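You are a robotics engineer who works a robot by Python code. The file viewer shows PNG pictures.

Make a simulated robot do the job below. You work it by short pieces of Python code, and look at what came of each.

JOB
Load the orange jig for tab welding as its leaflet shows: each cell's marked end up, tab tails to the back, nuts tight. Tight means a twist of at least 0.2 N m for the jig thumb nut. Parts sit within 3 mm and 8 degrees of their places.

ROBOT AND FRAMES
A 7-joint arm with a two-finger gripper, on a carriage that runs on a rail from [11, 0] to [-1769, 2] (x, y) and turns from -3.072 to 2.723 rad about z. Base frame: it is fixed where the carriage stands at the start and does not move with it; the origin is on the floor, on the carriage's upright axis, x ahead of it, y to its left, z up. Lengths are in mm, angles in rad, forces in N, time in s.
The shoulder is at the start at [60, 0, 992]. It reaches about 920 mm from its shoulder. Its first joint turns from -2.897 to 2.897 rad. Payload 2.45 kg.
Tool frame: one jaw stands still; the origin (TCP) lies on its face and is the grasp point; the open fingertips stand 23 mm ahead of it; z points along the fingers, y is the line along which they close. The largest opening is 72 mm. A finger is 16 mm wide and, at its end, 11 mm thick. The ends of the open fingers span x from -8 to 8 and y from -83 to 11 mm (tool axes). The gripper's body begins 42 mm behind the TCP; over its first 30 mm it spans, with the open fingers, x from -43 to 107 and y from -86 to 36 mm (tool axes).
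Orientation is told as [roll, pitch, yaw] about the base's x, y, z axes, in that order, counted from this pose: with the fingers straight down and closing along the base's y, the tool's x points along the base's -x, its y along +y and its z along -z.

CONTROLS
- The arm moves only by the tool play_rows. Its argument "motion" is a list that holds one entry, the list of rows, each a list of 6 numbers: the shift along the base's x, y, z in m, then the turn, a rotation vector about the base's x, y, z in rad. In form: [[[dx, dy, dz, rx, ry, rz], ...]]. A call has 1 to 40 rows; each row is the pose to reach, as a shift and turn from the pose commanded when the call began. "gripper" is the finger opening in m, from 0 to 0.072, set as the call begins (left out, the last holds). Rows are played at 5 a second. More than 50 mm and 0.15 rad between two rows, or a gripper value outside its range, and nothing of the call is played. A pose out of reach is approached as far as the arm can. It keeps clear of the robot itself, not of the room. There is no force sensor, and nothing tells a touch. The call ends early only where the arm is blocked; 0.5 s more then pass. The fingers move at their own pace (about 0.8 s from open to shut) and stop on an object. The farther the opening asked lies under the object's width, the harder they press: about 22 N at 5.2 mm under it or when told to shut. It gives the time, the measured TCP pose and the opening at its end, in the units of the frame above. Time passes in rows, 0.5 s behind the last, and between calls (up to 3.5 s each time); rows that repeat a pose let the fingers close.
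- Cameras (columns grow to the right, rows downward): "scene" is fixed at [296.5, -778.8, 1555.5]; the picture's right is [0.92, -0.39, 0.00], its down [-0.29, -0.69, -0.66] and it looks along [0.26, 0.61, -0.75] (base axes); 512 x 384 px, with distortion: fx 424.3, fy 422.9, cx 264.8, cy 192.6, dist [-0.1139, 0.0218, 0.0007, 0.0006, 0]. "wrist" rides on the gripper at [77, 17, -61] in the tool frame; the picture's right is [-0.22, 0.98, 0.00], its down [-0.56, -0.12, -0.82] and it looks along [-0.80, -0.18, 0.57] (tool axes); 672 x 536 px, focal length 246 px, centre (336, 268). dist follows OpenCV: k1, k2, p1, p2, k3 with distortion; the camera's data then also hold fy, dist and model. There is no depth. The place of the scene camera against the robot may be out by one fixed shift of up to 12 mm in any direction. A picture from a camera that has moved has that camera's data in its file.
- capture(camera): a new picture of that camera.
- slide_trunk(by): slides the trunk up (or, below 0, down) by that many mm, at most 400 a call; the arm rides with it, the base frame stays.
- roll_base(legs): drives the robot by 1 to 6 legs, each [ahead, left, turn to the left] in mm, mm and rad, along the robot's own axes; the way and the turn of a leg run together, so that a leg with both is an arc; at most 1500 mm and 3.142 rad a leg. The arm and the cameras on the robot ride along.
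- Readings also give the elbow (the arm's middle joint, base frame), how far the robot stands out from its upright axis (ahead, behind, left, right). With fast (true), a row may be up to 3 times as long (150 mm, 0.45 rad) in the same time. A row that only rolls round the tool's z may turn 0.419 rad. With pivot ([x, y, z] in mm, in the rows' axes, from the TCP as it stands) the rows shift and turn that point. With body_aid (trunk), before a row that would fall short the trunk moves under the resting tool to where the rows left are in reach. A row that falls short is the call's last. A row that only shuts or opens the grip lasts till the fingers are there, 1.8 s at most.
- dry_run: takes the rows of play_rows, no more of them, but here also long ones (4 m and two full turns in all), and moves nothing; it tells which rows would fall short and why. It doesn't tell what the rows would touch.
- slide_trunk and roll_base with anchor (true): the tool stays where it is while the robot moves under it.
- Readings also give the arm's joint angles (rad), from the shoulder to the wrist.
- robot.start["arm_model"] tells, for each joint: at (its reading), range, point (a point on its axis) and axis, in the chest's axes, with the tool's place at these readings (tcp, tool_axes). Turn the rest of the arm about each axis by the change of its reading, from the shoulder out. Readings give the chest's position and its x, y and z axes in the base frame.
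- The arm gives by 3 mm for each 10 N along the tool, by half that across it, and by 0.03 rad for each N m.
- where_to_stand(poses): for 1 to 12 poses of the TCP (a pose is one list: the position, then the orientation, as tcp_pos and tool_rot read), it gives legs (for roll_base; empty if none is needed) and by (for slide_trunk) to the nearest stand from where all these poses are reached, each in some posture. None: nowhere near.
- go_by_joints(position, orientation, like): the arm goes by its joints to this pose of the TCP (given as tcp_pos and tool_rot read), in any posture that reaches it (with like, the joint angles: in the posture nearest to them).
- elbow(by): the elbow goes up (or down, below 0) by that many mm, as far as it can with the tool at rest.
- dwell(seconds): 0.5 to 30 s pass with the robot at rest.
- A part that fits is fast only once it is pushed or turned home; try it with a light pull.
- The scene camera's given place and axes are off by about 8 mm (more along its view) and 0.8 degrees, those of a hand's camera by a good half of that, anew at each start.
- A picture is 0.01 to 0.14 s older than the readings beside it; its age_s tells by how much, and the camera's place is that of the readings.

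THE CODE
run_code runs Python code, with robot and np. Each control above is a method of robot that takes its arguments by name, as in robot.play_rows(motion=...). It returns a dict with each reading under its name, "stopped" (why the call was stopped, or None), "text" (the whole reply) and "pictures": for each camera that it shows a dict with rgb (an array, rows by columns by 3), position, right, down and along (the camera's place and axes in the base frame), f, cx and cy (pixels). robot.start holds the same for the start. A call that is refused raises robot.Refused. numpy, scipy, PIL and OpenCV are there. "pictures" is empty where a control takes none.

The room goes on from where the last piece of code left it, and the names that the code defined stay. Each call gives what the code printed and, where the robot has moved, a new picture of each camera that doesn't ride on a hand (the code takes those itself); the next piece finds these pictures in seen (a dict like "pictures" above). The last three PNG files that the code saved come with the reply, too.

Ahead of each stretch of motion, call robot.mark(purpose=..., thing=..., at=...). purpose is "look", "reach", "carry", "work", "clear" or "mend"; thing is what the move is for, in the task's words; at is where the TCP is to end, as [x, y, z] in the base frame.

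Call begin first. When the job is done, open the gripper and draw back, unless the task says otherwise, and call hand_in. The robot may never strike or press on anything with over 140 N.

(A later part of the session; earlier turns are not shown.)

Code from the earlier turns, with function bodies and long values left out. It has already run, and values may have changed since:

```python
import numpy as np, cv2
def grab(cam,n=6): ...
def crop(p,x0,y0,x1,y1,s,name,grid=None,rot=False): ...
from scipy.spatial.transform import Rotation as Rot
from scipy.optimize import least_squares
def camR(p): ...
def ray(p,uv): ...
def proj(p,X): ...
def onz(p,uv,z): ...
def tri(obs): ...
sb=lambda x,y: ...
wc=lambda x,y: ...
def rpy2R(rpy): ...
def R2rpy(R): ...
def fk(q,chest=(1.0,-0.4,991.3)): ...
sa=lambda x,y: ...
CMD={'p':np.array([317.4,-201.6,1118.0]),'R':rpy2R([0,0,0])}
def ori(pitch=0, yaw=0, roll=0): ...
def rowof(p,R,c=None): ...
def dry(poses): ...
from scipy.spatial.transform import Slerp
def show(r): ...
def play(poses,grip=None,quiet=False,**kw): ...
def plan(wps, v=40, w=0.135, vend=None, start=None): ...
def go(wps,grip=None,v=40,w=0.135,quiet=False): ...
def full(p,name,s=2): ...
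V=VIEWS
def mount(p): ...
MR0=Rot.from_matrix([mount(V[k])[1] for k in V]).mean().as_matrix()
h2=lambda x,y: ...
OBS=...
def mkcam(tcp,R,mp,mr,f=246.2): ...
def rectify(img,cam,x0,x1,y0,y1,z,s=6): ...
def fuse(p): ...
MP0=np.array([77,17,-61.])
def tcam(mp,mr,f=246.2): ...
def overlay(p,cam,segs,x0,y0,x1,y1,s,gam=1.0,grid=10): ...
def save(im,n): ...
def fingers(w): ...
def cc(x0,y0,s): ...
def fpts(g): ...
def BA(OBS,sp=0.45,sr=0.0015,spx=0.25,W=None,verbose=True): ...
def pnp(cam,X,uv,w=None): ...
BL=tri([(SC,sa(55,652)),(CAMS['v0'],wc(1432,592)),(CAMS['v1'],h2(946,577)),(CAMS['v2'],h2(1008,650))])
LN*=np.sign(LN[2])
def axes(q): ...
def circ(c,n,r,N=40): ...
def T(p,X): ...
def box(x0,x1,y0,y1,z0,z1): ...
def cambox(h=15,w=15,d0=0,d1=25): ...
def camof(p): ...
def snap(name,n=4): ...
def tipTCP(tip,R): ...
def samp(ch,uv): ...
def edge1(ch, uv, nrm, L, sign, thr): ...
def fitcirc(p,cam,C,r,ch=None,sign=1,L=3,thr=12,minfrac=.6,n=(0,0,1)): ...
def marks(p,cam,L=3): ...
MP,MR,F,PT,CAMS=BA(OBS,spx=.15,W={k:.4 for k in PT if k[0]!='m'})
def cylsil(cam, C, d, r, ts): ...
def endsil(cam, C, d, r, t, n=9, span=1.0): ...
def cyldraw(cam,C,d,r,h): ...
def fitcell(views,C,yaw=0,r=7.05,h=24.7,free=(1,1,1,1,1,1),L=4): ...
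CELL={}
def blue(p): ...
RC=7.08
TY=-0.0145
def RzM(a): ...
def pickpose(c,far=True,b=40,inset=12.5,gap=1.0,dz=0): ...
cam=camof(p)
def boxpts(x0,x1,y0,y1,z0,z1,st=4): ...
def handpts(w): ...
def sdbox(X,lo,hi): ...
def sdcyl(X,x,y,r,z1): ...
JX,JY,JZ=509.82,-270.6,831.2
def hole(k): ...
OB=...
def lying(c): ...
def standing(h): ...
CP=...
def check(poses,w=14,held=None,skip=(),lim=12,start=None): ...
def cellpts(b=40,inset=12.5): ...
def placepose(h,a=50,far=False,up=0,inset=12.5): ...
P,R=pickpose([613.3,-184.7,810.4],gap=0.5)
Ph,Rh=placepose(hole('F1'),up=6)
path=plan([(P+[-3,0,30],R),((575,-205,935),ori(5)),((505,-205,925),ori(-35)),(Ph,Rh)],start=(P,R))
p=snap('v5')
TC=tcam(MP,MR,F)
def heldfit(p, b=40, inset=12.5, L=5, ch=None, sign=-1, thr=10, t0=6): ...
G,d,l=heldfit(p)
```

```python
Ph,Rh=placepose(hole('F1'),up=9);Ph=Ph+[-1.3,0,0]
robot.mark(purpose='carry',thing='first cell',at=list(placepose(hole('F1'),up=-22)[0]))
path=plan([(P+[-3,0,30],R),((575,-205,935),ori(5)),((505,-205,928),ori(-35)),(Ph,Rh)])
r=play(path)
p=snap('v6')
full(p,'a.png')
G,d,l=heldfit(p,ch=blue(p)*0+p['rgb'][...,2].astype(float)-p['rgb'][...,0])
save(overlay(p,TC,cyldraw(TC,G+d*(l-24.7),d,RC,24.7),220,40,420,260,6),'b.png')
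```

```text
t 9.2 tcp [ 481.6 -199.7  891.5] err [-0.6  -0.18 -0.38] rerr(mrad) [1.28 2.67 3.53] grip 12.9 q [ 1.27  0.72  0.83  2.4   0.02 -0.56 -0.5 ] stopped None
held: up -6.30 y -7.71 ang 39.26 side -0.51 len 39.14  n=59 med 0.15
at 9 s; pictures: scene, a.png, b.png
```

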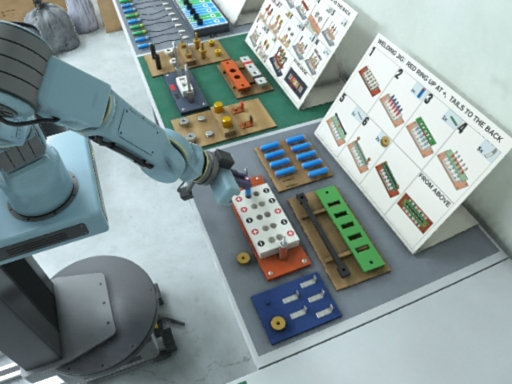

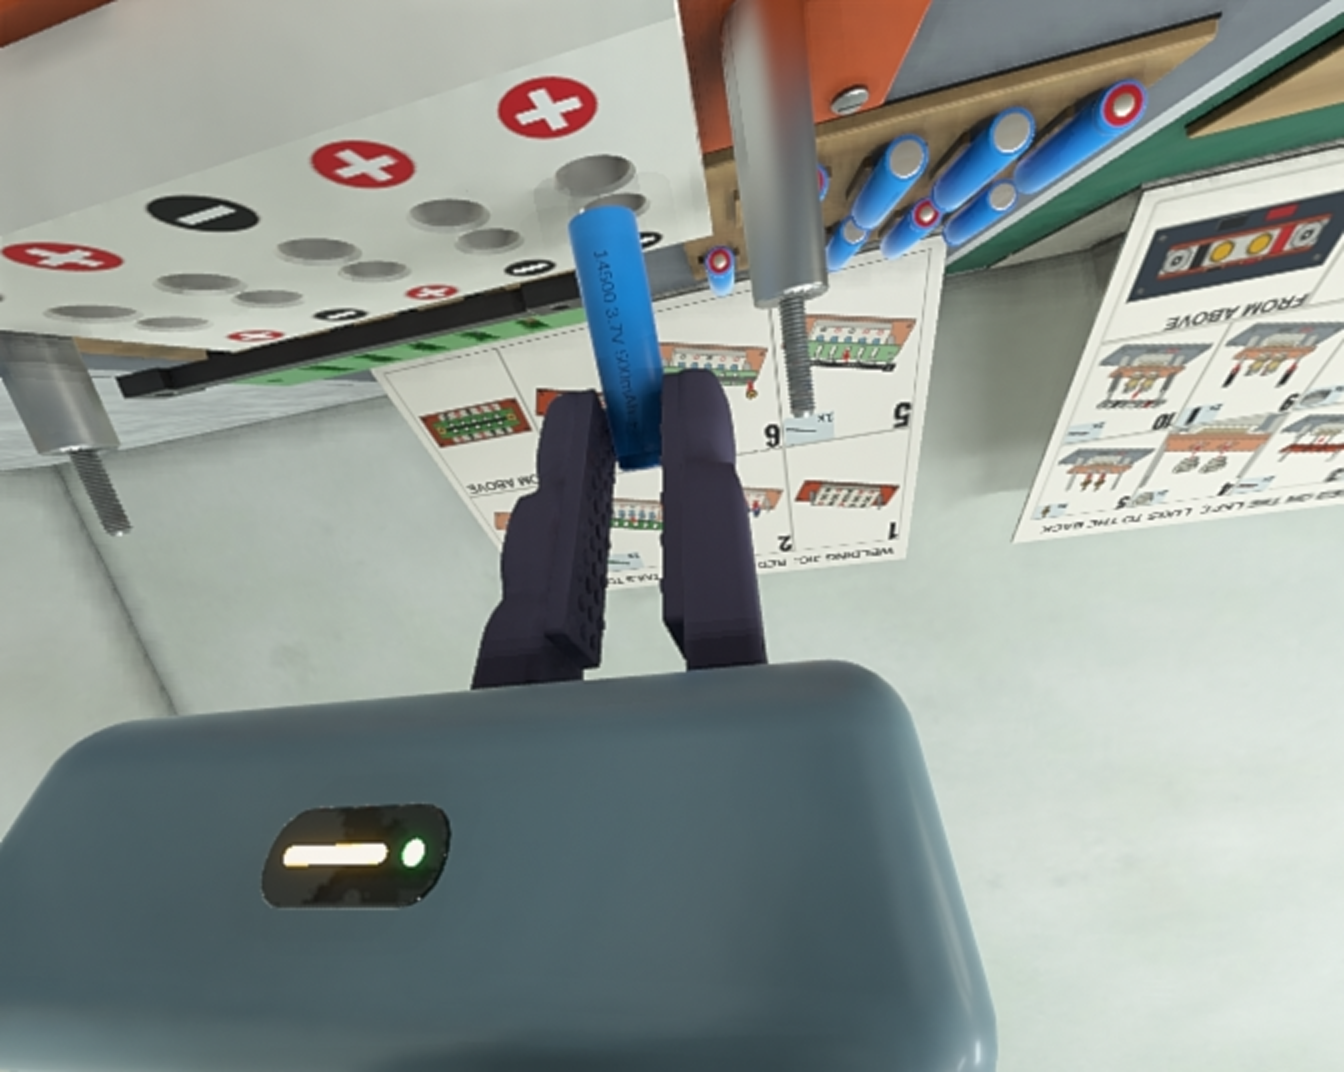

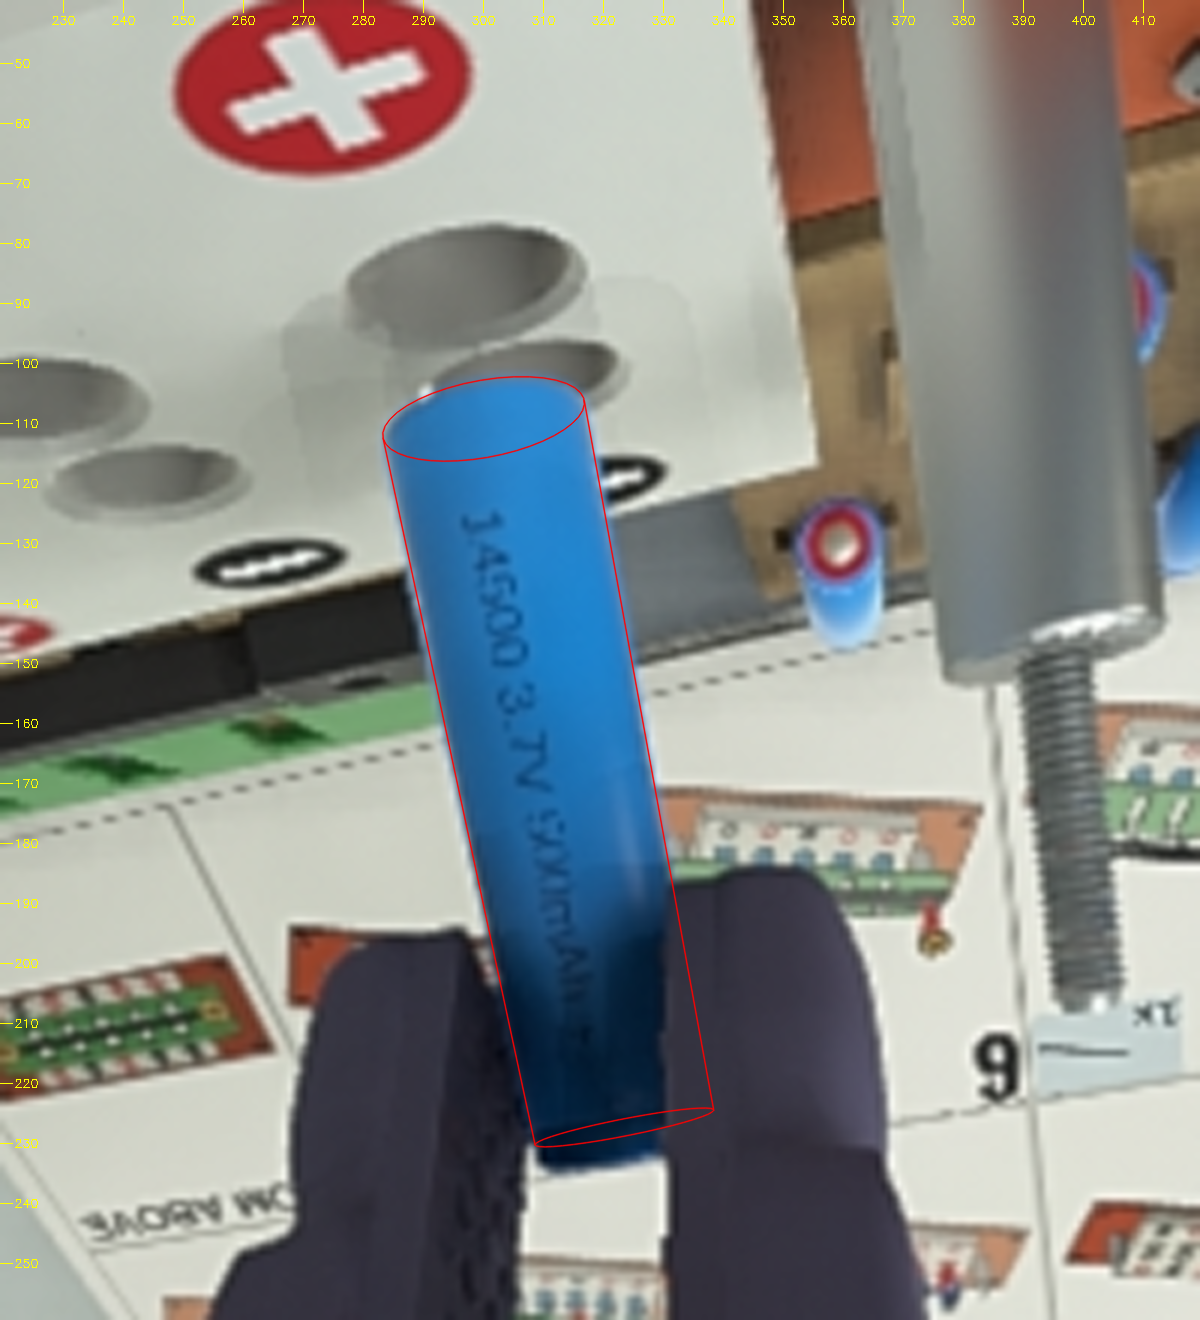

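```python
CAMS['v6']=camof(V['v6'])
m=marks(V['v6'],CAMS['v6'],L=5);print({k:(m[k]-proj(CAMS['v6'],PT[k])[0]).round(1).tolist() for k in m})
OBS['v6']=m
OBS['v6'].update(sc2=h2(849,99),tray1=h2(1219,16))
MP,MR,F,PT,CAMS=BA(OBS,spx=.15,W={k:.4 for k in PT if k[0]!='m'})
for k,v in PT.items():
    if k[0]=='m': print(k,v)
MK=np.array([PT[k] for k in PT if k[0]=='m' and k not in('mB1',)])
JX=(np.mean([PT[f'mF{i}'][0] for i in range(1,6)])+np.mean([PT[f'mB{i}'][0] for i in range(2,6)]))/2;JY=np.mean([PT[f'mF{i}'][1] for i in range(1,6)]);JZ=MK[:,2].mean();print(JX,JY,JZ)
segs=[circ(hole(rw+str(i)),[0,0,1],8.2) for rw in 'FB' for i in range(1,6)]
save(overlay(V['v6'],CAMS['v6'],segs,130,30,340,160,7),'a.png')
save(overlay(V['v2'],CAMS['v2'],segs,230,95,360,175,10),'b.png')
```

```text
{'mB2': [0.7, 1.5], 'mB3': [1.0, 1.5], 'mB4': [1.3, 1.4], 'mB5': [1.6, 1.2], 'mF1': [0.9, 3.1], 'mF2': [1.8, 2.7], 'mF3': [2.8, 2.5], 'mF4': [4.0, 2.4]}
mount d [-8.17 -1.5   0.54] +- [0.34 0.18 0.49] rot mrad [  3.    -2.41 -11.81] +- [1.68 1.42 1.19] f 246.71513969320375 finger [  0.82   7.65   7.42  22.73 -31.02] frms 0.38
v0 [-0.29  0.37  0.03] [0.1  0.2  0.87] rms 0.28
v1 [0.75 0.23 0.09] [0.53 0.37 1.01] rms 0.23
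v2 [ 0.07 -0.44 -0.43] [-0.33  0.61  0.6 ] rms 0.26
v3 [-0.1  -0.25  0.29] [-1.24 -0.55 -0.82] rms 0.24
v6 [-0.27  0.07 -0.  ] [ 2.08 -0.73 -0.26] rms 0.35
mB2 [ 543.3  -238.6   832.02]
mB3 [ 543.13 -270.45  831.95]
mB4 [ 542.99 -302.35  831.92]
mB5 [ 542.89 -334.3   831.93]
mF1 [ 477.39 -206.59  831.79]
mF2 [ 477.31 -238.6   831.73]
mF3 [ 477.27 -270.5   831.66]
mF4 [ 477.24 -302.36  831.64]
mF5 [ 477.19 -334.33  831.69]
510.1779988762954 -270.4750320187068 831.8167678720656
at 9 s; pictures: a.png, b.png
```

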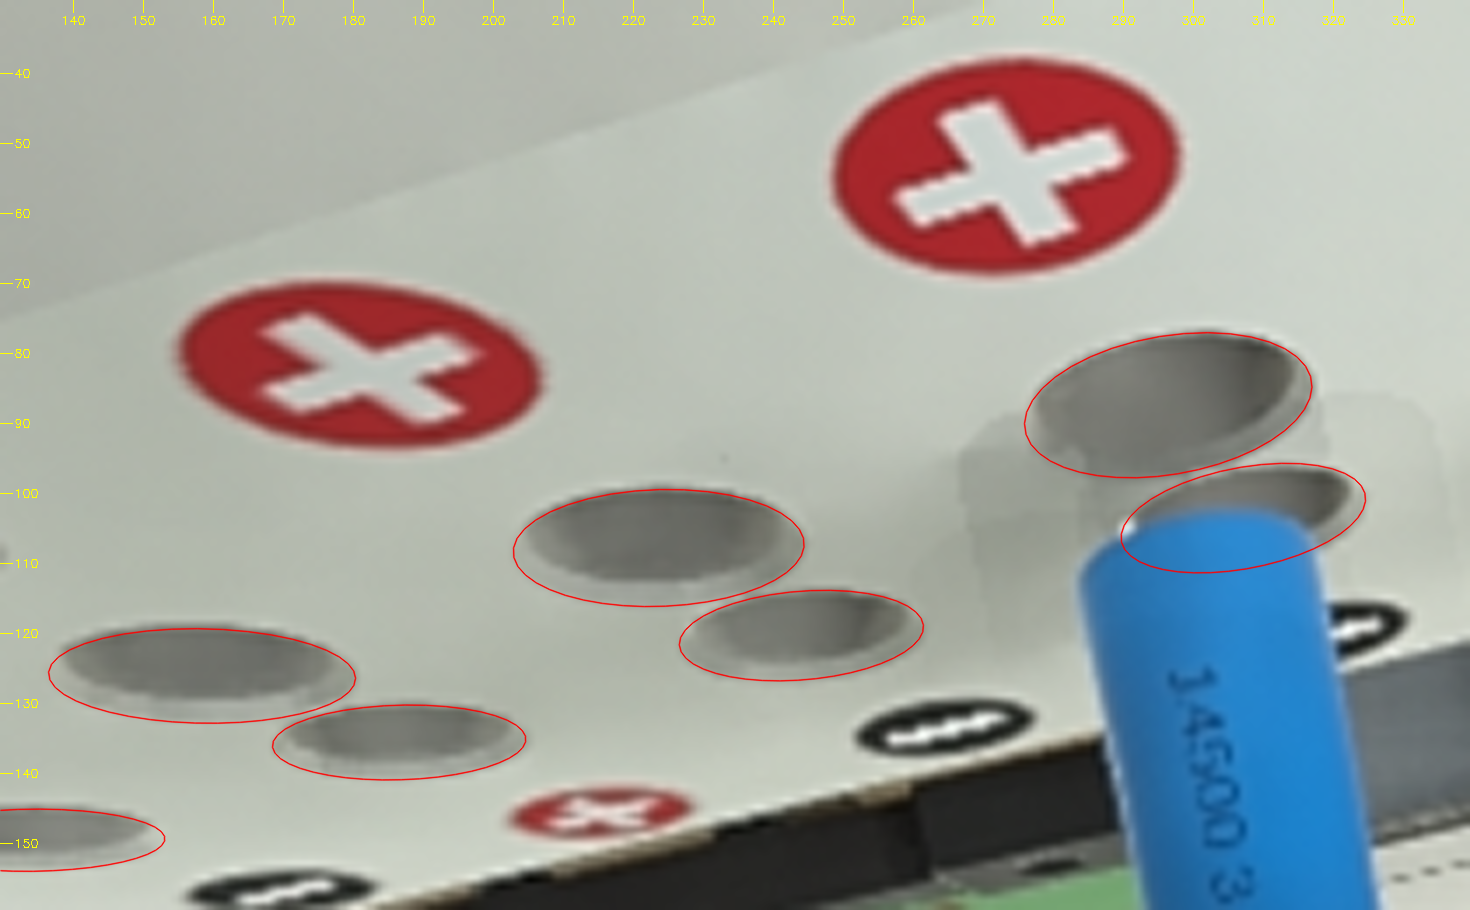

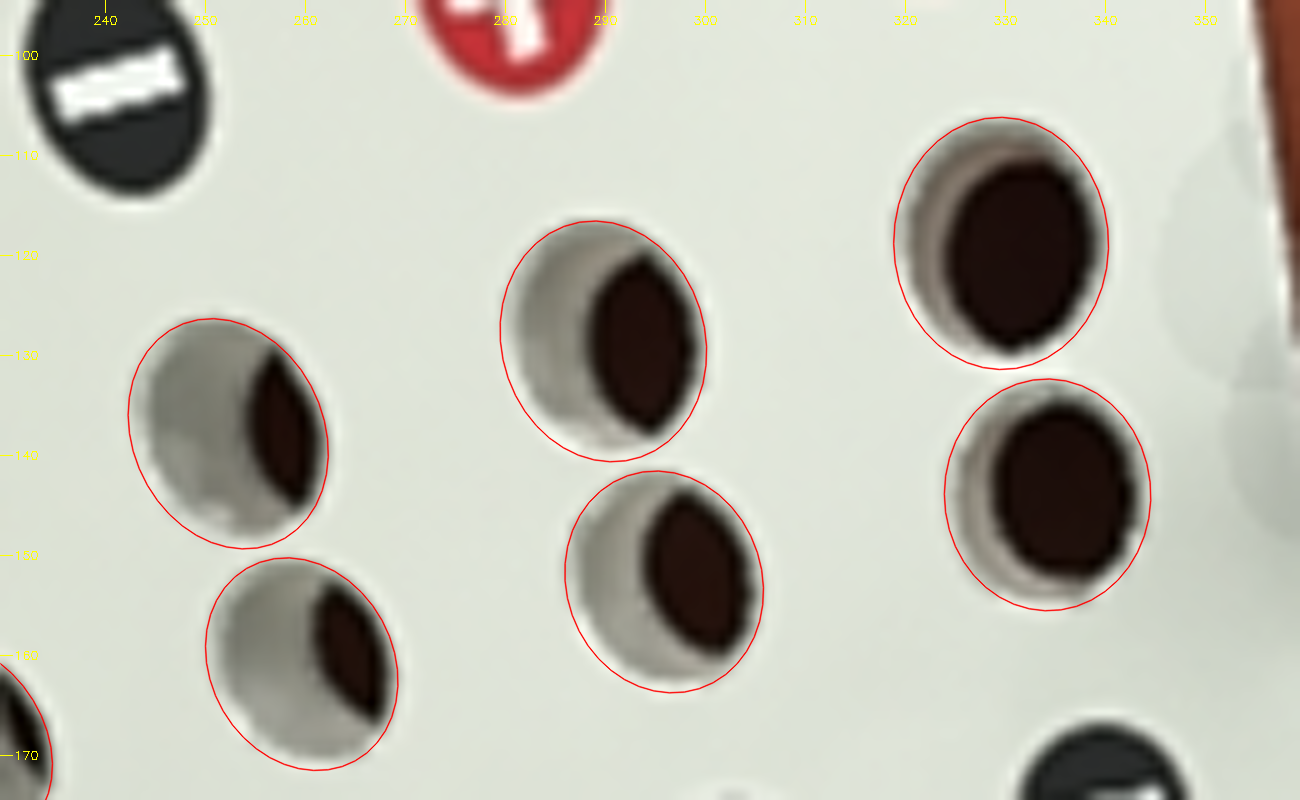

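```python
TC=tcam(MP,MR,F)
def toolpose(cam):
    R=camR(cam).T@MR; return cam['position']-R@MP,R
def traypose(p,ks,L=4):
    # shift of the hand against the lying cells (camera rotation kept); cells may have rolled a little
    cam=camof(p);ch=blue(p);d=np.array([np.cos(TY),np.sin(TY),0]);x=np.zeros(7)
    def mk(x):
        return mkcam(p['tcp']+x[:3],Rot.from_rotvec(x[3:6]).as_matrix()@p['R'],MP,MR,F)
    def pts(x):
        c=mk(x);U=[];N=[];O=[]
        for k in ks:
            u,n=cylsil(c,CP[k],d,7.05,np.linspace(-19,19,14));U.append(u);N.append(n);O.append(np.ones(len(u),bool))
            for sg in (-1,1):
                u,n,fc=endsil(c,CP[k],d,6.7,sg*24.6,n=7);U.append(u);N.append(n);O.append(np.full(7,not fc))
        return np.vstack(U),np.vstack(N),np.concatenate(O)
    for it in range(3):
        u,n,o=pts(x);off,ok=edge1(ch,u,n,L if it==0 else 2,-1,12);ok&=o;e=u+off[:,None]*n
        s=least_squares(lambda y:np.r_[(np.sum((pts(y)[0]-e)*n,1)+y[6])[ok],y[:3]*.3,y[3:6]*400],x,loss='cauchy',f_scale=.4,x_scale=[1,1,1,.01,.01,.01,1]);x=s.x
    print('tray: shift',x[:3],'rot',x[3:6]*1e3,'bias %.2f n %d med %.2f'%(x[6],ok.sum(),np.median(np.abs(s.fun))))
    return mk(x)
for v in ('v3','v4','v5'):
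    c=traypose(V[v],[k for k in CP if k!='F5']);t,R=toolpose(c);print(v,'tip',t+R[:,2]*23,'tcp-cmd',t-V[v]['cmd'][0])
def heldfit(p,b,up,L=5,ch=None,sign=-1,thr=8,t0=6,l0=37,sa=0.3,su=0.2,quiet=False):
    ch=p['rgb'][...,2].astype(float)-p['rgb'][...,0] if ch is None else ch
    x=np.array([up,-RC,np.radians(b),0,l0,0])
    nn=np.array([np.sin(np.radians(b)),0,-np.cos(np.radians(b))])
    def geo(x):
        return np.array([0,x[1],23])+nn*x[0],np.array([np.cos(x[2])*np.cos(x[3]),np.sin(x[3]),np.sin(x[2])*np.cos(x[3])])
    def pts(x):
        G,d=geo(x);u,n=cylsil(TC,G,d,7.05,np.linspace(t0,x[4]-2,24));u2,n2,fc=endsil(TC,G,d,6.7,x[4],n=11)
        return np.vstack([u,u2]),np.vstack([n,n2])
    for it in range(3):
        u,n=pts(x);off,ok=edge1(ch,u,n,L if it==0 else 2,sign,thr);e=u+off[:,None]*n
        s=least_squares(lambda y:np.r_[(np.sum((pts(y)[0]-e)*n,1)+y[5])[ok],(y[0]-up)/su*.3,(np.degrees(y[2])-b)/sa*.3],x,loss='soft_l1',f_scale=.3,x_scale=[1,1,.02,.02,1,1]);x=s.x
    G,d=geo(x)
    if not quiet: print('held: up %.2f y %.2f ang %.2f side %.2f len %.2f bias %.2f n=%d med %.2f'%(x[0],x[1],np.degrees(x[2]),np.degrees(x[3]),x[4],x[5],ok.sum(),np.median(np.abs(s.fun))))
    return G,d,x[4]
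heldfit(V['v5'],40,-1.0)
G,d,l=heldfit(V['v6'],40,-1.0)
t,R=toolpose(CAMS['v6']);print('bottom-hole',t+R@(G+d*l)-hole('F1'),'axis',R@d*1000,'tcp-cmd',t-CMD['p'])
```

```text
tray: shift [-0.69 -0.07 -0.87] rot [ 2.84 -0.06  1.17] bias 0.06 n 322 med 0.16
v3 tip [ 629.24 -175.27  848.9 ] tcp-cmd [-0.78 -0.3  -1.08]
tray: shift [-0.15 -0.07 -0.08] rot [-0.06 -0.14  0.69] bias 0.07 n 262 med 0.12
v4 tip [ 625.12 -176.57  812.04] tcp-cmd [-0.71  0.18  0.55]
tray: shift [0.22 0.02 0.06] rot [-0.58 -0.41  0.76] bias 0.05 n 262 med 0.14
v5 tip [ 625.43 -176.89  811.73] tcp-cmd [-0.2   0.43  1.35]
held: up -1.01 y -6.99 ang 40.17 side -1.45 len 37.15 bias -0.08 n=59 med 0.10
held: up -1.00 y -6.69 ang 39.97 side -0.54 len 37.30 bias -0.65 n=59 med 0.15
bottom-hole [-1.26  0.05  8.02] axis [  -1.17   -6.46 -999.98] tcp-cmd [-0.56 -0.04  0.06]
at 9 s; pictures: none, as the robot has not moved
```

```python
for i in range(1,6):
    for rw,dx in (('F',-32.95),('B',32.95)):
        PT[f'm{rw}{i}']=np.array([JX+dx+.06*(3-i),JY+31.95*(3-i),JZ])
def hole(k): return np.array([JX+(-8.7 if k[0]=='F' else 8.7)+.06*(3-int(k[1])),JY+31.95*(3-int(k[1])),JZ])
def jigpose(p,L=5,quiet=False):
    cam=camof(p)
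    def mk(x): return mkcam(p['tcp']+x[:3],Rot.from_rotvec(x[3:6]).as_matrix()@p['R'],MP,MR,F)
    x=np.zeros(6)
    for it in range(2):
        m=marks(p,mk(x),L=L if it==0 else 2.5);ks=list(m)
        if len(ks)<2: print('few marks',ks);return cam
        X=np.array([PT[k] for k in ks]);uv=np.array([m[k] for k in ks])
        s=least_squares(lambda y:np.r_[(proj(mk(y),X)-uv).ravel()/.2,y[:3]/1.0,y[3:]/.003],x,loss='soft_l1',x_scale=[1,1,1,.01,.01,.01]);x=s.x
    if not quiet: print('jig: shift',x[:3],'rot',x[3:]*1e3,len(ks),'marks rms %.2f'%np.sqrt(np.mean((proj(mk(x),X)-uv)**2)))
    return mk(x)
def offs(p,h,b,up,**kw):
    cam=jigpose(p);G,d,l=heldfit(p,b,up,**kw);t,R=toolpose(cam);e=t+R@(G+d*l)-h
    print('bottom-hole',e,'tilt mrad',(R@d*1000)[:2],'tcp-cmd',t-p['cmd'][0]);p['cam']=cam;p['held']=(G,d,l);return e
e=offs(V['v6'],hole('F1'),40,-0.6)
P1=CMD['p']-e+[0,0,1.8]
r=play([((CMD['p']+P1)/2+[0.4,0,0],Rh),(P1,Rh)])
p=snap('v7');e=offs(p,hole('F1'),40,-0.6)
G,d,l=p['held']
save(overlay(p,p['cam'],[circ(hole('F1'),[0,0,1],8.2)],240,50,380,170,8),'a.png')
```

```text
jig: shift [-0.06  0.24 -0.01] rot [ 0.07  3.63 -0.61] 8 marks rms 0.09
held: up -0.60 y -6.61 ang 39.97 side -0.54 len 37.17 bias -0.71 n=59 med 0.15
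bottom-hole [-1.8   0.29  8.07] tilt mrad [-5.49 -8.51] tcp-cmd [-0.35  0.13  0.05]
t 10.0 tcp [ 482.6 -198.5  886. ] err [-1.4   1.31  0.39] rerr(mrad) [-0.65  2.66  1.23] grip 12.9 q [ 1.25  0.74  0.81  2.39  0.02 -0.58 -0.51] stopped None
jig: shift [0.16 0.49 0.72] rot [-0.16  3.94  0.73] 8 marks rms 0.11
held: up -0.60 y -6.60 ang 39.96 side -0.53 len 37.20 bias -0.72 n=59 med 0.11
bottom-hole [0.01 0.84 2.22] tilt mrad [-6.77 -9.67] tcp-cmd [-0.28  1.    0.52]
at 10 s; pictures: scene, a.png
```

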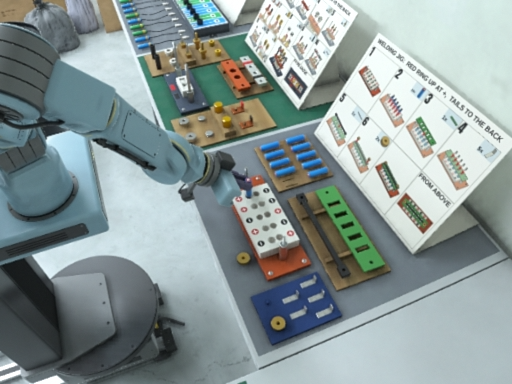

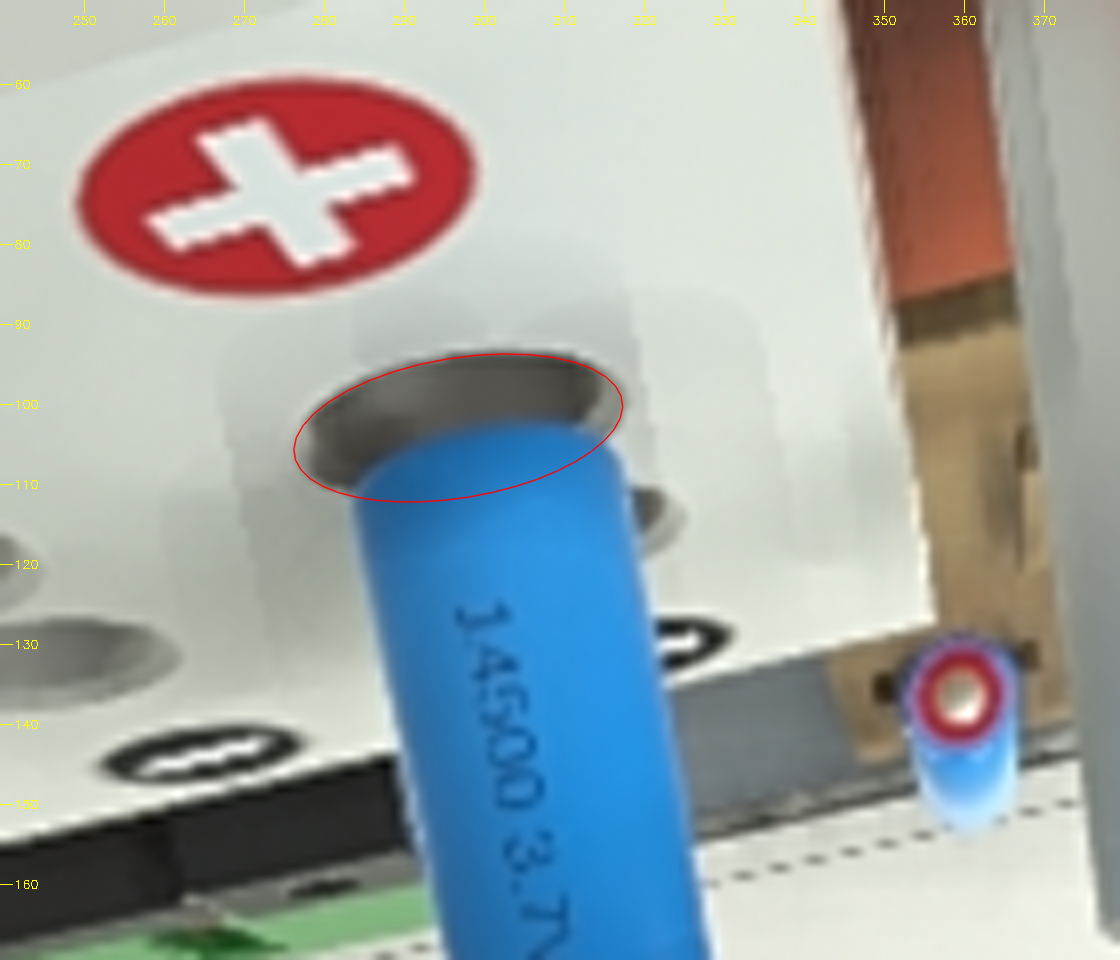

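```python
P2=CMD['p']+[0,-0.9,0]
r=play([(P2+[0,0,-1.2],Rh),(P2+[0,0,-4],Rh),(P2+[0,0,-8],Rh)])
p=snap('v8');cam=jigpose(p);t,R=toolpose(cam);G,d,l=V['v7']['held'];print('pred bottom',t+R@(G+d*l)-hole('F1'),'tcp-cmd',t-CMD['p'])
save(overlay(p,cam,[circ(hole('F1'),[0,0,1],8.2)]+[s@R.T+t for s in cyldraw(TC,G+d*(l-24.7),d,7.05,24.7)],240,60,380,250,6),'a.png')
```

```text
t 11.1 tcp [ 485.1 -200.2  877. ] err [ 1.1   0.51 -0.61] rerr(mrad) [0.64 4.66 0.76] grip 12.9 q [ 1.25  0.76  0.8   2.39  0.02 -0.59 -0.51] stopped None
jig: shift [-0.02  0.38  0.31] rot [-0.01  3.29  2.06] 8 marks rms 0.07
pred bottom [ 0.47 -0.47 -6.07] tcp-cmd [0.22 0.53 0.25]
at 11 s; pictures: scene, a.png
```

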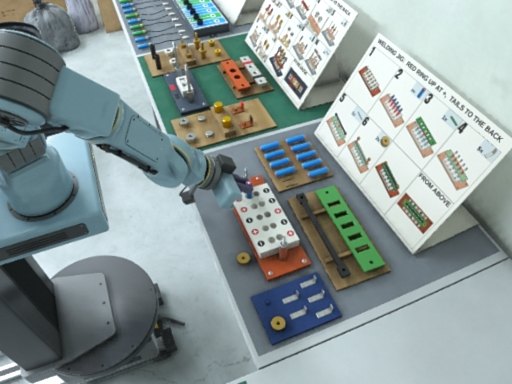

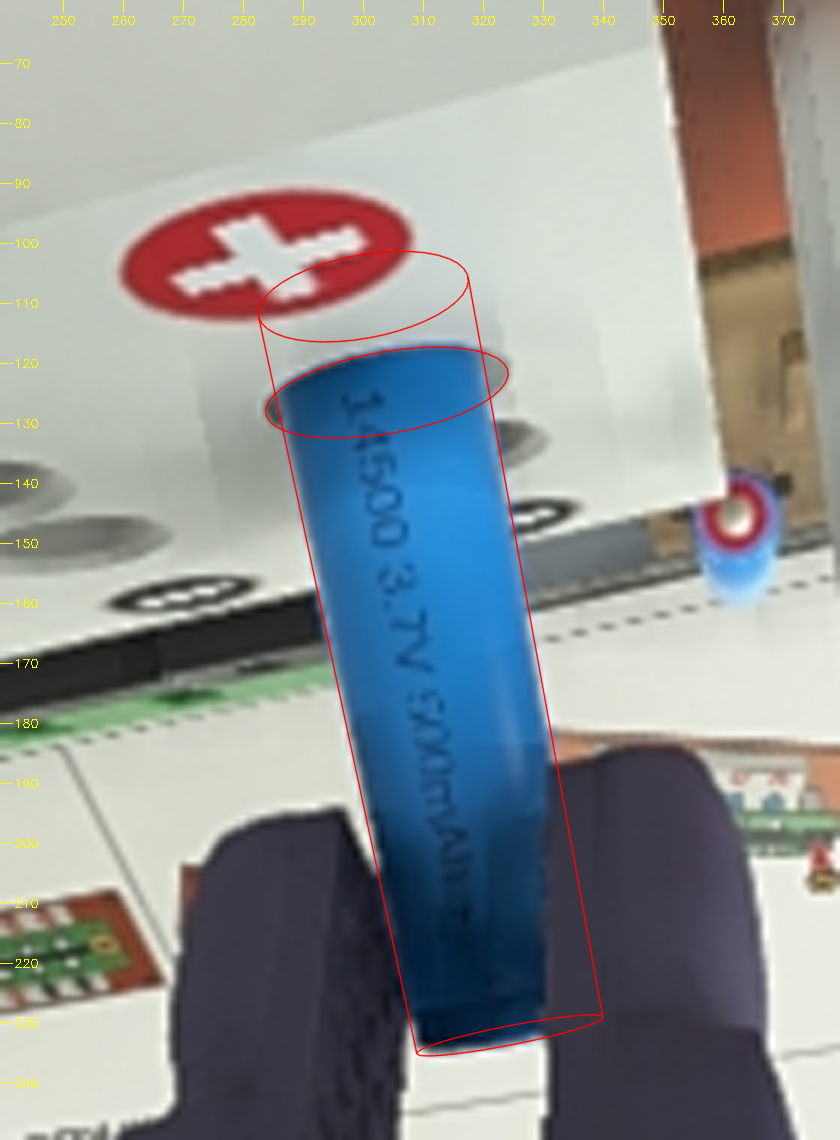

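```python
P3=CMD['p']+[-0.3,0.3,-15.8]
r=go([(P3,Rh)],v=6)
p=snap('v9');cam=jigpose(p);t,R=toolpose(cam);print('pred bottom',t+R@(G+d*l)-hole('F1'),'tcp-cmd',t-CMD['p'])
a=overlay(p,cam,[s@R.T+t for s in cyldraw(TC,G+d*(l-24.7),d,7.05,24.7)],240,130,380,250,6)
robot.mark(purpose='clear',thing='first cell',at=list(P3+[-15,1,30]))
r=play([(P3+[0,0.9,0],Rh)],grip=21)
p=snap('v10');cam=jigpose(p)
b=overlay(p,cam,cyldraw(cam,hole('F1')+[0,0,-22+24.7],[0,0,1],7.05,24.7),240,130,380,250,6)
save(np.hstack([a,b]),'a.png')
full(p,'b.png')
```

```text
t 12.2 tcp [ 483.2 -200.7  863.3] err [-0.5  -0.29  1.49] rerr(mrad) [1.92 3.67 7.29] grip 12.9 q [ 1.23  0.8   0.77  2.39  0.02 -0.64 -0.52] stopped None
jig: shift [0.13 0.41 0.45] rot [-0.76 -0.01  0.49] 4 marks rms 0.04
pred bottom [  0.16  -0.46 -21.23] tcp-cmd [-0.01  0.22  0.81]
t 12.9 tcp [ 484.6 -200.4  862.5] err [ 0.9  -0.89  0.69] rerr(mrad) [3.22 3.67 6.82] grip 20.6 q [ 1.23  0.8   0.77  2.39  0.03 -0.64 -0.52] stopped None
jig: shift [ 0.34  0.21 -0.22] rot [-0.03 -0.1  -0.74] 4 marks rms 0.10
at 13 s; pictures: scene, a.png, b.png
```

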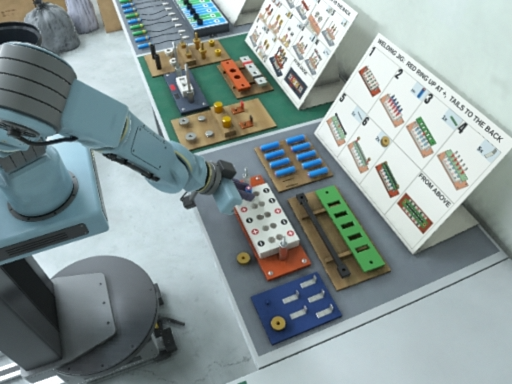

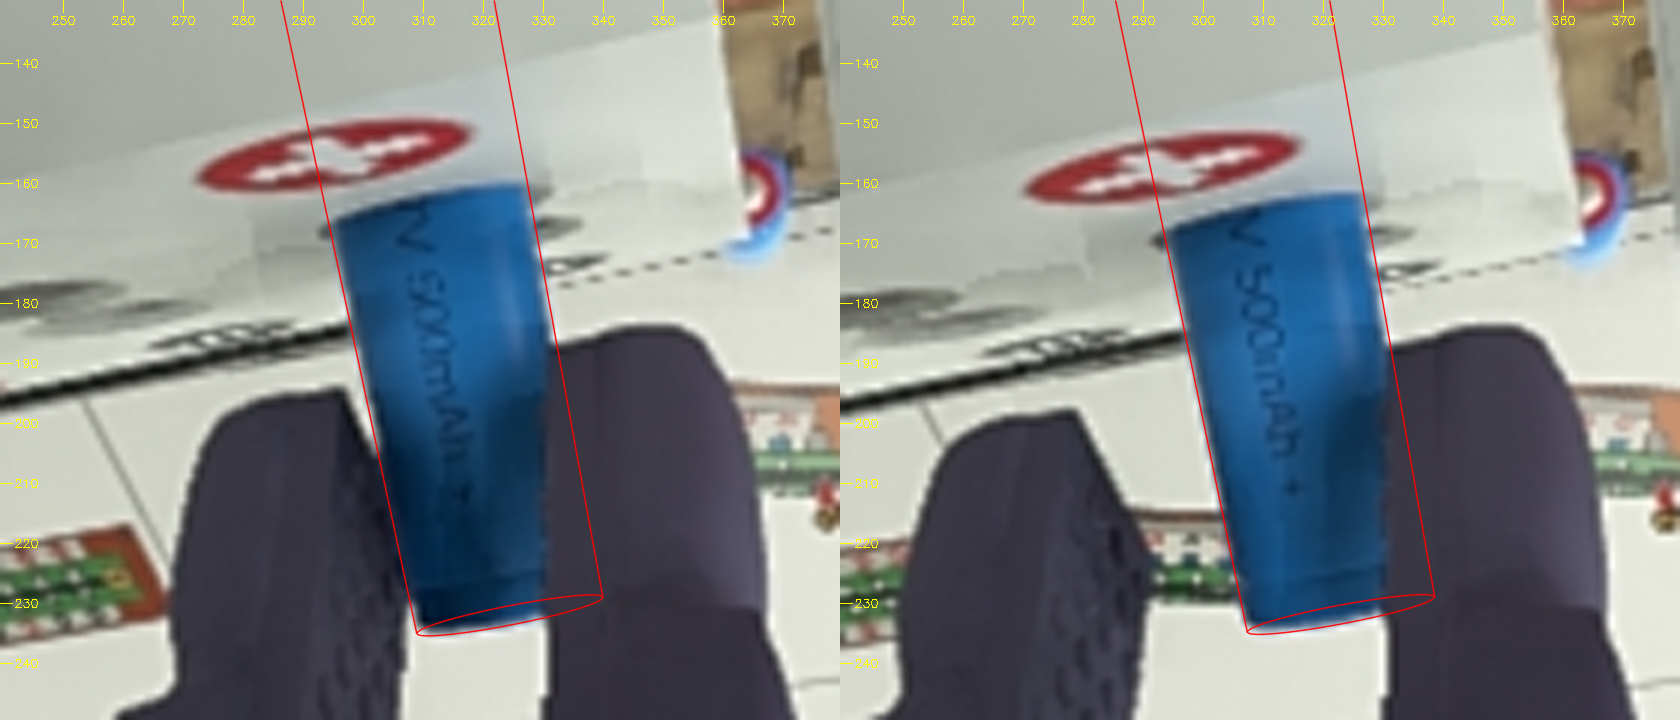

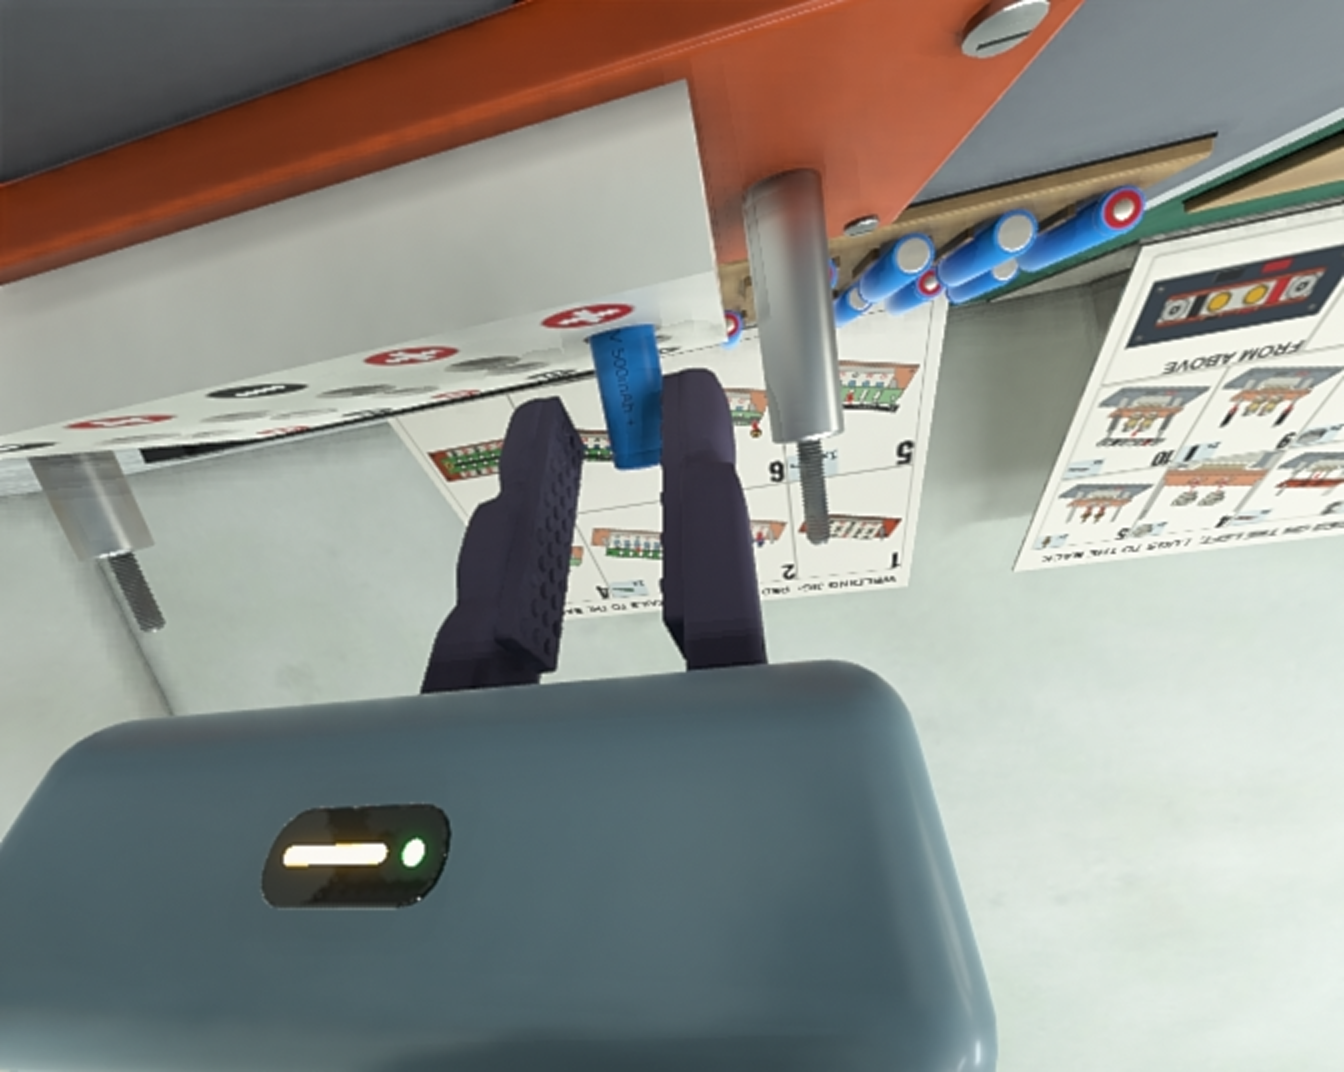

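```python
OB['sF1']=standing(hole('F1'))
def liftoff(far=False):
    s=1 if far else -1
    return (CMD['p']+[s*14,0,26],CMD['R'])
def topick(k,b=40):
    P,R=pickpose(CP[k]+[0.4,-0.2,0],b=b,gap=1.2,dz=-1.6)
    y0=CMD['p'][1];ym=(y0+P[1])/2
    return plan([liftoff(),((520,min(y0,-200)*.75+P[1]*.25,935),ori(-25)),((590,P[1]*.8+y0*.2,920),ori(12)),(P+[-6,0,42],RzM(TY)@ori(b-3)),(P+[0,0,16],R)],v=42,w=.14)+[(P+[0,0,6],R),(P,R)],P,R
path,P,R=topick('F3')
best=check(path,w=18,skip=('cellF3',),lim=10)
```

```text
rows 16 near: {'fixed/sF1': (0.1, 1), 'fixed/tray': (0.4, 16), 'moving/tray': (0.4, 16), 'moving/cellF4': (2.0, 16), 'moving/sF1': (3.9, 1), 'fixed/cellF2': (4.3, 16), 'fixed/table': (4.6, 16), 'moving/table': (4.6, 16), 'fixed/stud1': (9.8, 1)}
at 13 s; pictures: none, as the robot has not moved
```

```python
def liftoff(far=False):
    s=1 if far else -1
    return (CMD['p']+[s*14,0,26]+CMD['R'][:,1]*1.5,CMD['R'])
def topick(k,b=40):
    P,R=pickpose(CP[k]+[0.4,-0.2,0],b=b,gap=1.2,dz=-1.4)
    y0=CMD['p'][1]
    return plan([liftoff(),((520,min(y0,-200)*.75+P[1]*.25,935),ori(-25)),((590,P[1]*.8+y0*.2,920),ori(12)),(P+[-6,0,42],RzM(TY)@ori(b-3)),(P+[0,0,16],R)],v=42,w=.14)+[(P+[0,0,6],R),(P,R)],P,R
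ST={}
def grip_cell(k,path,P,R,b,w=17.9):
    robot.mark(purpose='reach',thing='cell',at=list(P))
    r=play(path,grip=w)
    if r['stopped']: return
    OB.pop('cell'+k,None)
    r=play([(P-R[:,1]*0.9,R)],grip=8)
    p=snap('g'+k)
    c=traypose(p,[j for j in CP if 'cell'+j in OB] or [k]);t,Rr=toolpose(c);up=811.3-(t+Rr[:,2]*23)[2]
    print('tcp-cmd',t-CMD['p'],'up',up)
    G,d,l=heldfit(p,b,up-.2,ch=blue(p));ST.update(k=k,up=up-.2,b=b,held=(G,d,l))
    save(overlay(p,TC,cyldraw(TC,G+d*(l-24.7),d,RC,24.7),220,60,440,290,4),'a.png')
path,P,R=topick('F3')
grip_cell('F3',path,P,R,40)
```

```text
t 16.5 tcp [ 642.2 -113.   830.8] err [0.6  0.21 3.28] rerr(mrad) [ 1.53 -0.15 -0.79] grip 18.2 q [ 0.15  1.27 -0.04  0.74 -0.9   2.28 -0.98] stopped None
t 17.1 tcp [ 641.1 -113.9  829.5] err [-0.49  0.21  1.98] rerr(mrad) [0.01 0.87 0.5 ] grip 13.3 q [ 0.15  1.27 -0.04  0.74 -0.9   2.29 -0.98] stopped None
tray: shift [ 0.21 -0.14 -0.12] rot [-0.49 -0.03  0.96] bias 0.05 n 200 med 0.12
tcp-cmd [ 0.31 -0.32  0.85] up 0.5501391328042473
held: up 0.34 y -6.92 ang 40.12 side 0.02 len 38.07 bias 0.04 n=59 med 0.09
at 17 s; pictures: scene, a.png
```

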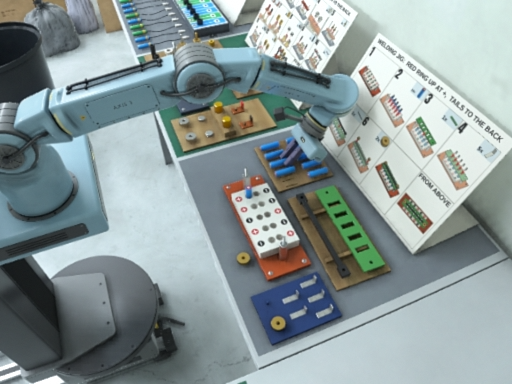

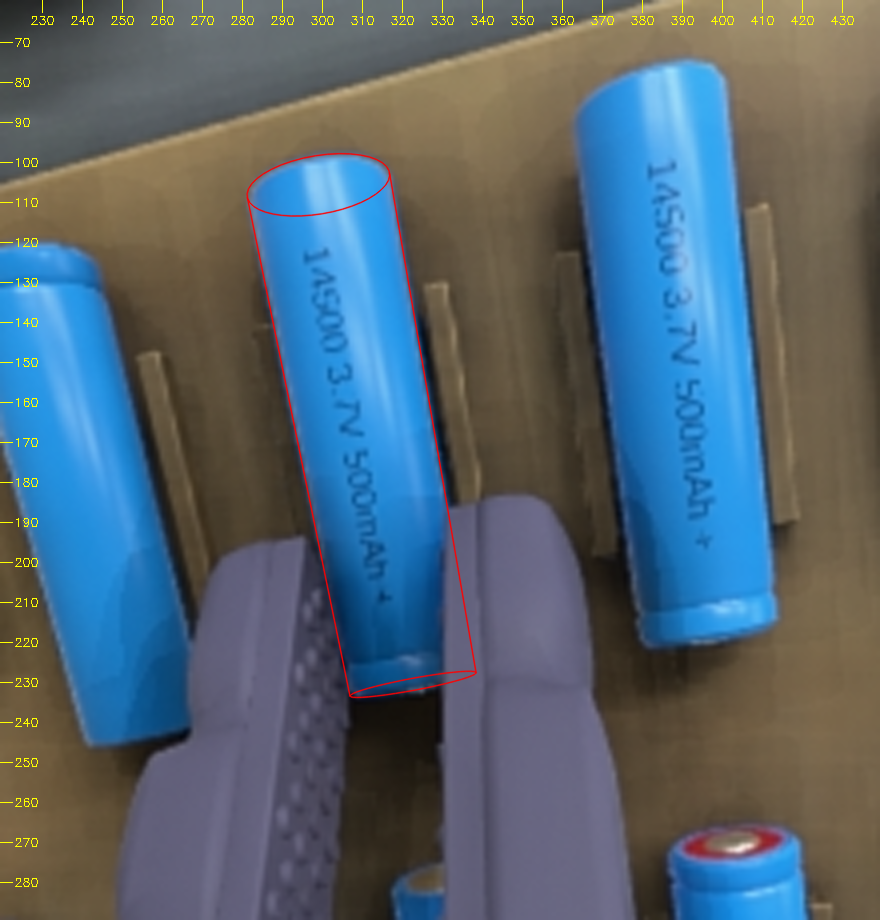

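```python
BIAS={'F':np.array([0.0,0.6,0.4]),'B':np.array([0,0,0.4])}
def hoverpose(hk,up=2.5):
    G,d,l=ST['held'];b=ST['b'];a=90-b
    R=ori(-a) if hk[0]=='F' else ori(a,180)
    d2=d.copy();d2[1]=d[1]*.4;G2=G.copy();G2[1]=-6.65
    return hole(hk)+[0,0,up]-R@(G2+d2*l)-BIAS[hk[0]],R
def tohole(hk):
    Ph,Rh=hoverpose(hk);P=CMD['p'];R=CMD['R']
    return plan([(P+[-3,0,28],R),((582,P[1]*.65+Ph[1]*.35,925),ori(10)),((510,P[1]*.08+Ph[1]*.92,940),ori(-30)),(Ph+[0,0,16],Rh)],v=42,w=.14)+[(Ph+[0,0,6],Rh),(Ph,Rh)]
def carry_cell(hk,path):
    robot.mark(purpose='carry',thing='cell',at=list(path[-1][0]-[0,0,24]))
    r=play(path);ST['hk']=hk
    p=snap('h'+hk);ST['e']=offs(p,hole(hk),ST['b'],ST['up'],l0=ST['held'][2]);ST['held']=p['held'];G,d,l=p['held'];t,R=toolpose(p['cam'])
    save(overlay(p,p['cam'],[circ(hole(hk),[0,0,1],8.2)]+[s@R.T+t for s in cyldraw(TC,G+d*(l-24.7),d,7.05,24.7)],220,50,420,250,4),'a.png')
path=tohole('F2');best=check(path,held=cellpts(),lim=12)
if all(v[0]>3 or v[1] in (1,len(path)) for v in best.values()): carry_cell('F2',path)
```

```text
rows 15 near: {'held/block': (3.9, 15), 'held/tray': (6.5, 1), 'moving/cellF4': (6.8, 1), 'fixed/cellF2': (7.0, 1), 'fixed/tray': (8.5, 1), 'moving/tray': (8.5, 1), 'held/table': (10.7, 1), 'fixed/sF1': (10.7, 15)}
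t 20.6 tcp [ 483.5 -231.9  887.9] err [-0.69  0.58  1.13] rerr(mrad) [ 2.56 -2.34 -1.93] grip 13.1 q [ 1.4   0.82  0.93  2.33  0.1  -0.47 -0.74] stopped None
jig: shift [0.59 0.6  0.5 ] rot [ 0.55  2.47 -2.27] 8 marks rms 0.11
held: up 0.35 y -6.68 ang 39.96 side 0.15 len 38.27 bias -0.70 n=59 med 0.12
bottom-hole [0.36 0.15 2.59] tilt mrad [-1.69  5.56] tcp-cmd [0.55 0.6  0.74]
at 21 s; pictures: scene, a.png
```

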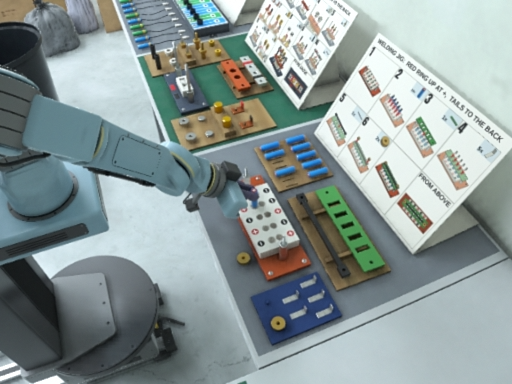

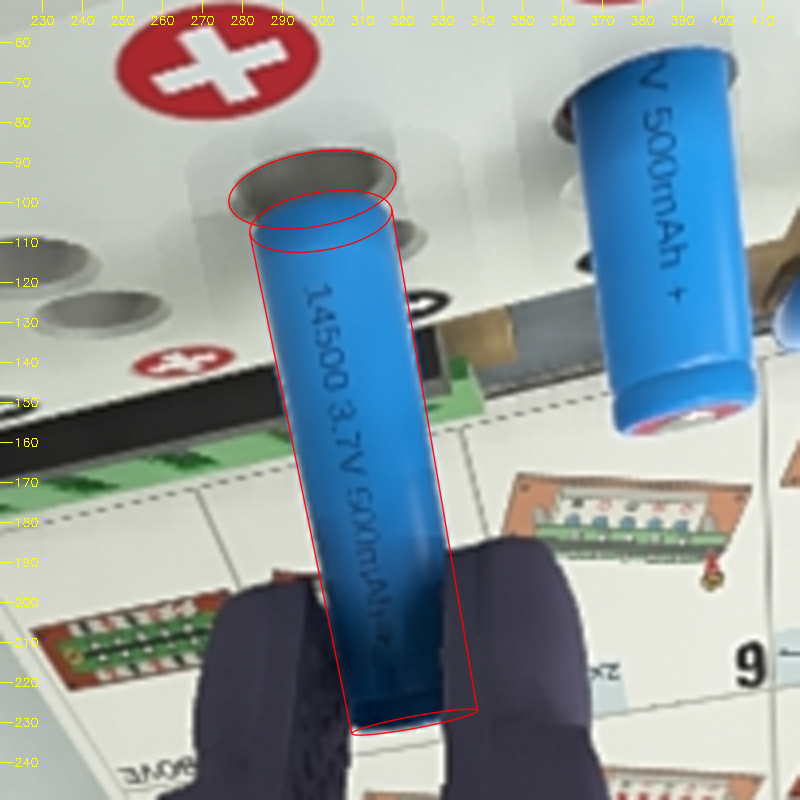

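```python
def insert_cell(w=17.9,depth=21.9):
    e=ST['e'];hk=ST['hk'];R=CMD['R'];P0=CMD['p']-[e[0],e[1],0];D=e[2]+depth
    r=play([(P0-[0,0,z],R) for z in (1.5,e[2]+2.5,e[2]+8,e[2]+14,D-3,D)])
    p=snap('i'+hk);cam=jigpose(p);t,Rr=toolpose(cam);G,d,l=ST['held'];pb=t+Rr@(G+d*l)-hole(hk)
    # top end of the cell, before and after
    u,n,_=endsil(TC,G,d,6.7,l-49.4,n=9,span=.7);tops=[]
    for q in (V['h'+hk],p):
        off,ok=edge1(q['rgb'][...,2].astype(float)-q['rgb'][...,0],u,n,6,-1,3);tops.append(np.median(off[ok]) if ok.any() else np.nan)
    print('pred bottom',pb,'tcp-cmd',t-CMD['p'],'top edge px',np.round(tops,2))
    im=overlay(p,cam,[s@Rr.T+t for s in cyldraw(TC,G+d*(l-24.7),d,7.05,24.7)],220,120,420,250,4)
    good=(not r['stopped']) and pb[2]<-20 and abs(tops[0]-tops[1])<2.5
    if good:
        robot.mark(purpose='clear',thing='cell',at=list(liftoff(hk[0]=='B')[0]))
        r=play([(CMD['p']+R[:,1]*1.0,R)],grip=w);OB['s'+hk]=standing(hole(hk))
        p=snap('r'+hk);cam=jigpose(p,quiet=True)
        im=np.hstack([im,overlay(p,cam,cyldraw(cam,hole(hk)+[0,0,-22+24.7],[0,0,1],7.05,24.7),220,120,420,250,4)])
    save(im,'b.png');return good
print(insert_cell(w=19))
```

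```text
t 22.1 tcp [ 483.  -232.7  863.7] err [-0.83 -0.07  1.43] rerr(mrad) [ 1.91 -4.34 -1.7 ] grip 13.1 q [ 1.37  0.88  0.89  2.33  0.09 -0.53 -0.74] stopped None
jig: shift [ 0.97  0.22 -0.14] rot [ 0.01 -0.2  -5.13] 5 marks rms 0.09
pred bottom [  0.6   -0.6  -22.17] tcp-cmd [0.96 0.1  0.39] top edge px [-0.3  -0.31]
t 22.8 tcp [ 482.9 -231.4  861.2] err [-0.93  0.23 -1.07] rerr(mrad) [ 1.91 -4.34 -2.7 ] grip 18.8 q [ 1.37  0.89  0.88  2.33  0.1  -0.54 -0.74] stopped None
True
at 23 s; pictures: scene, b.png
```

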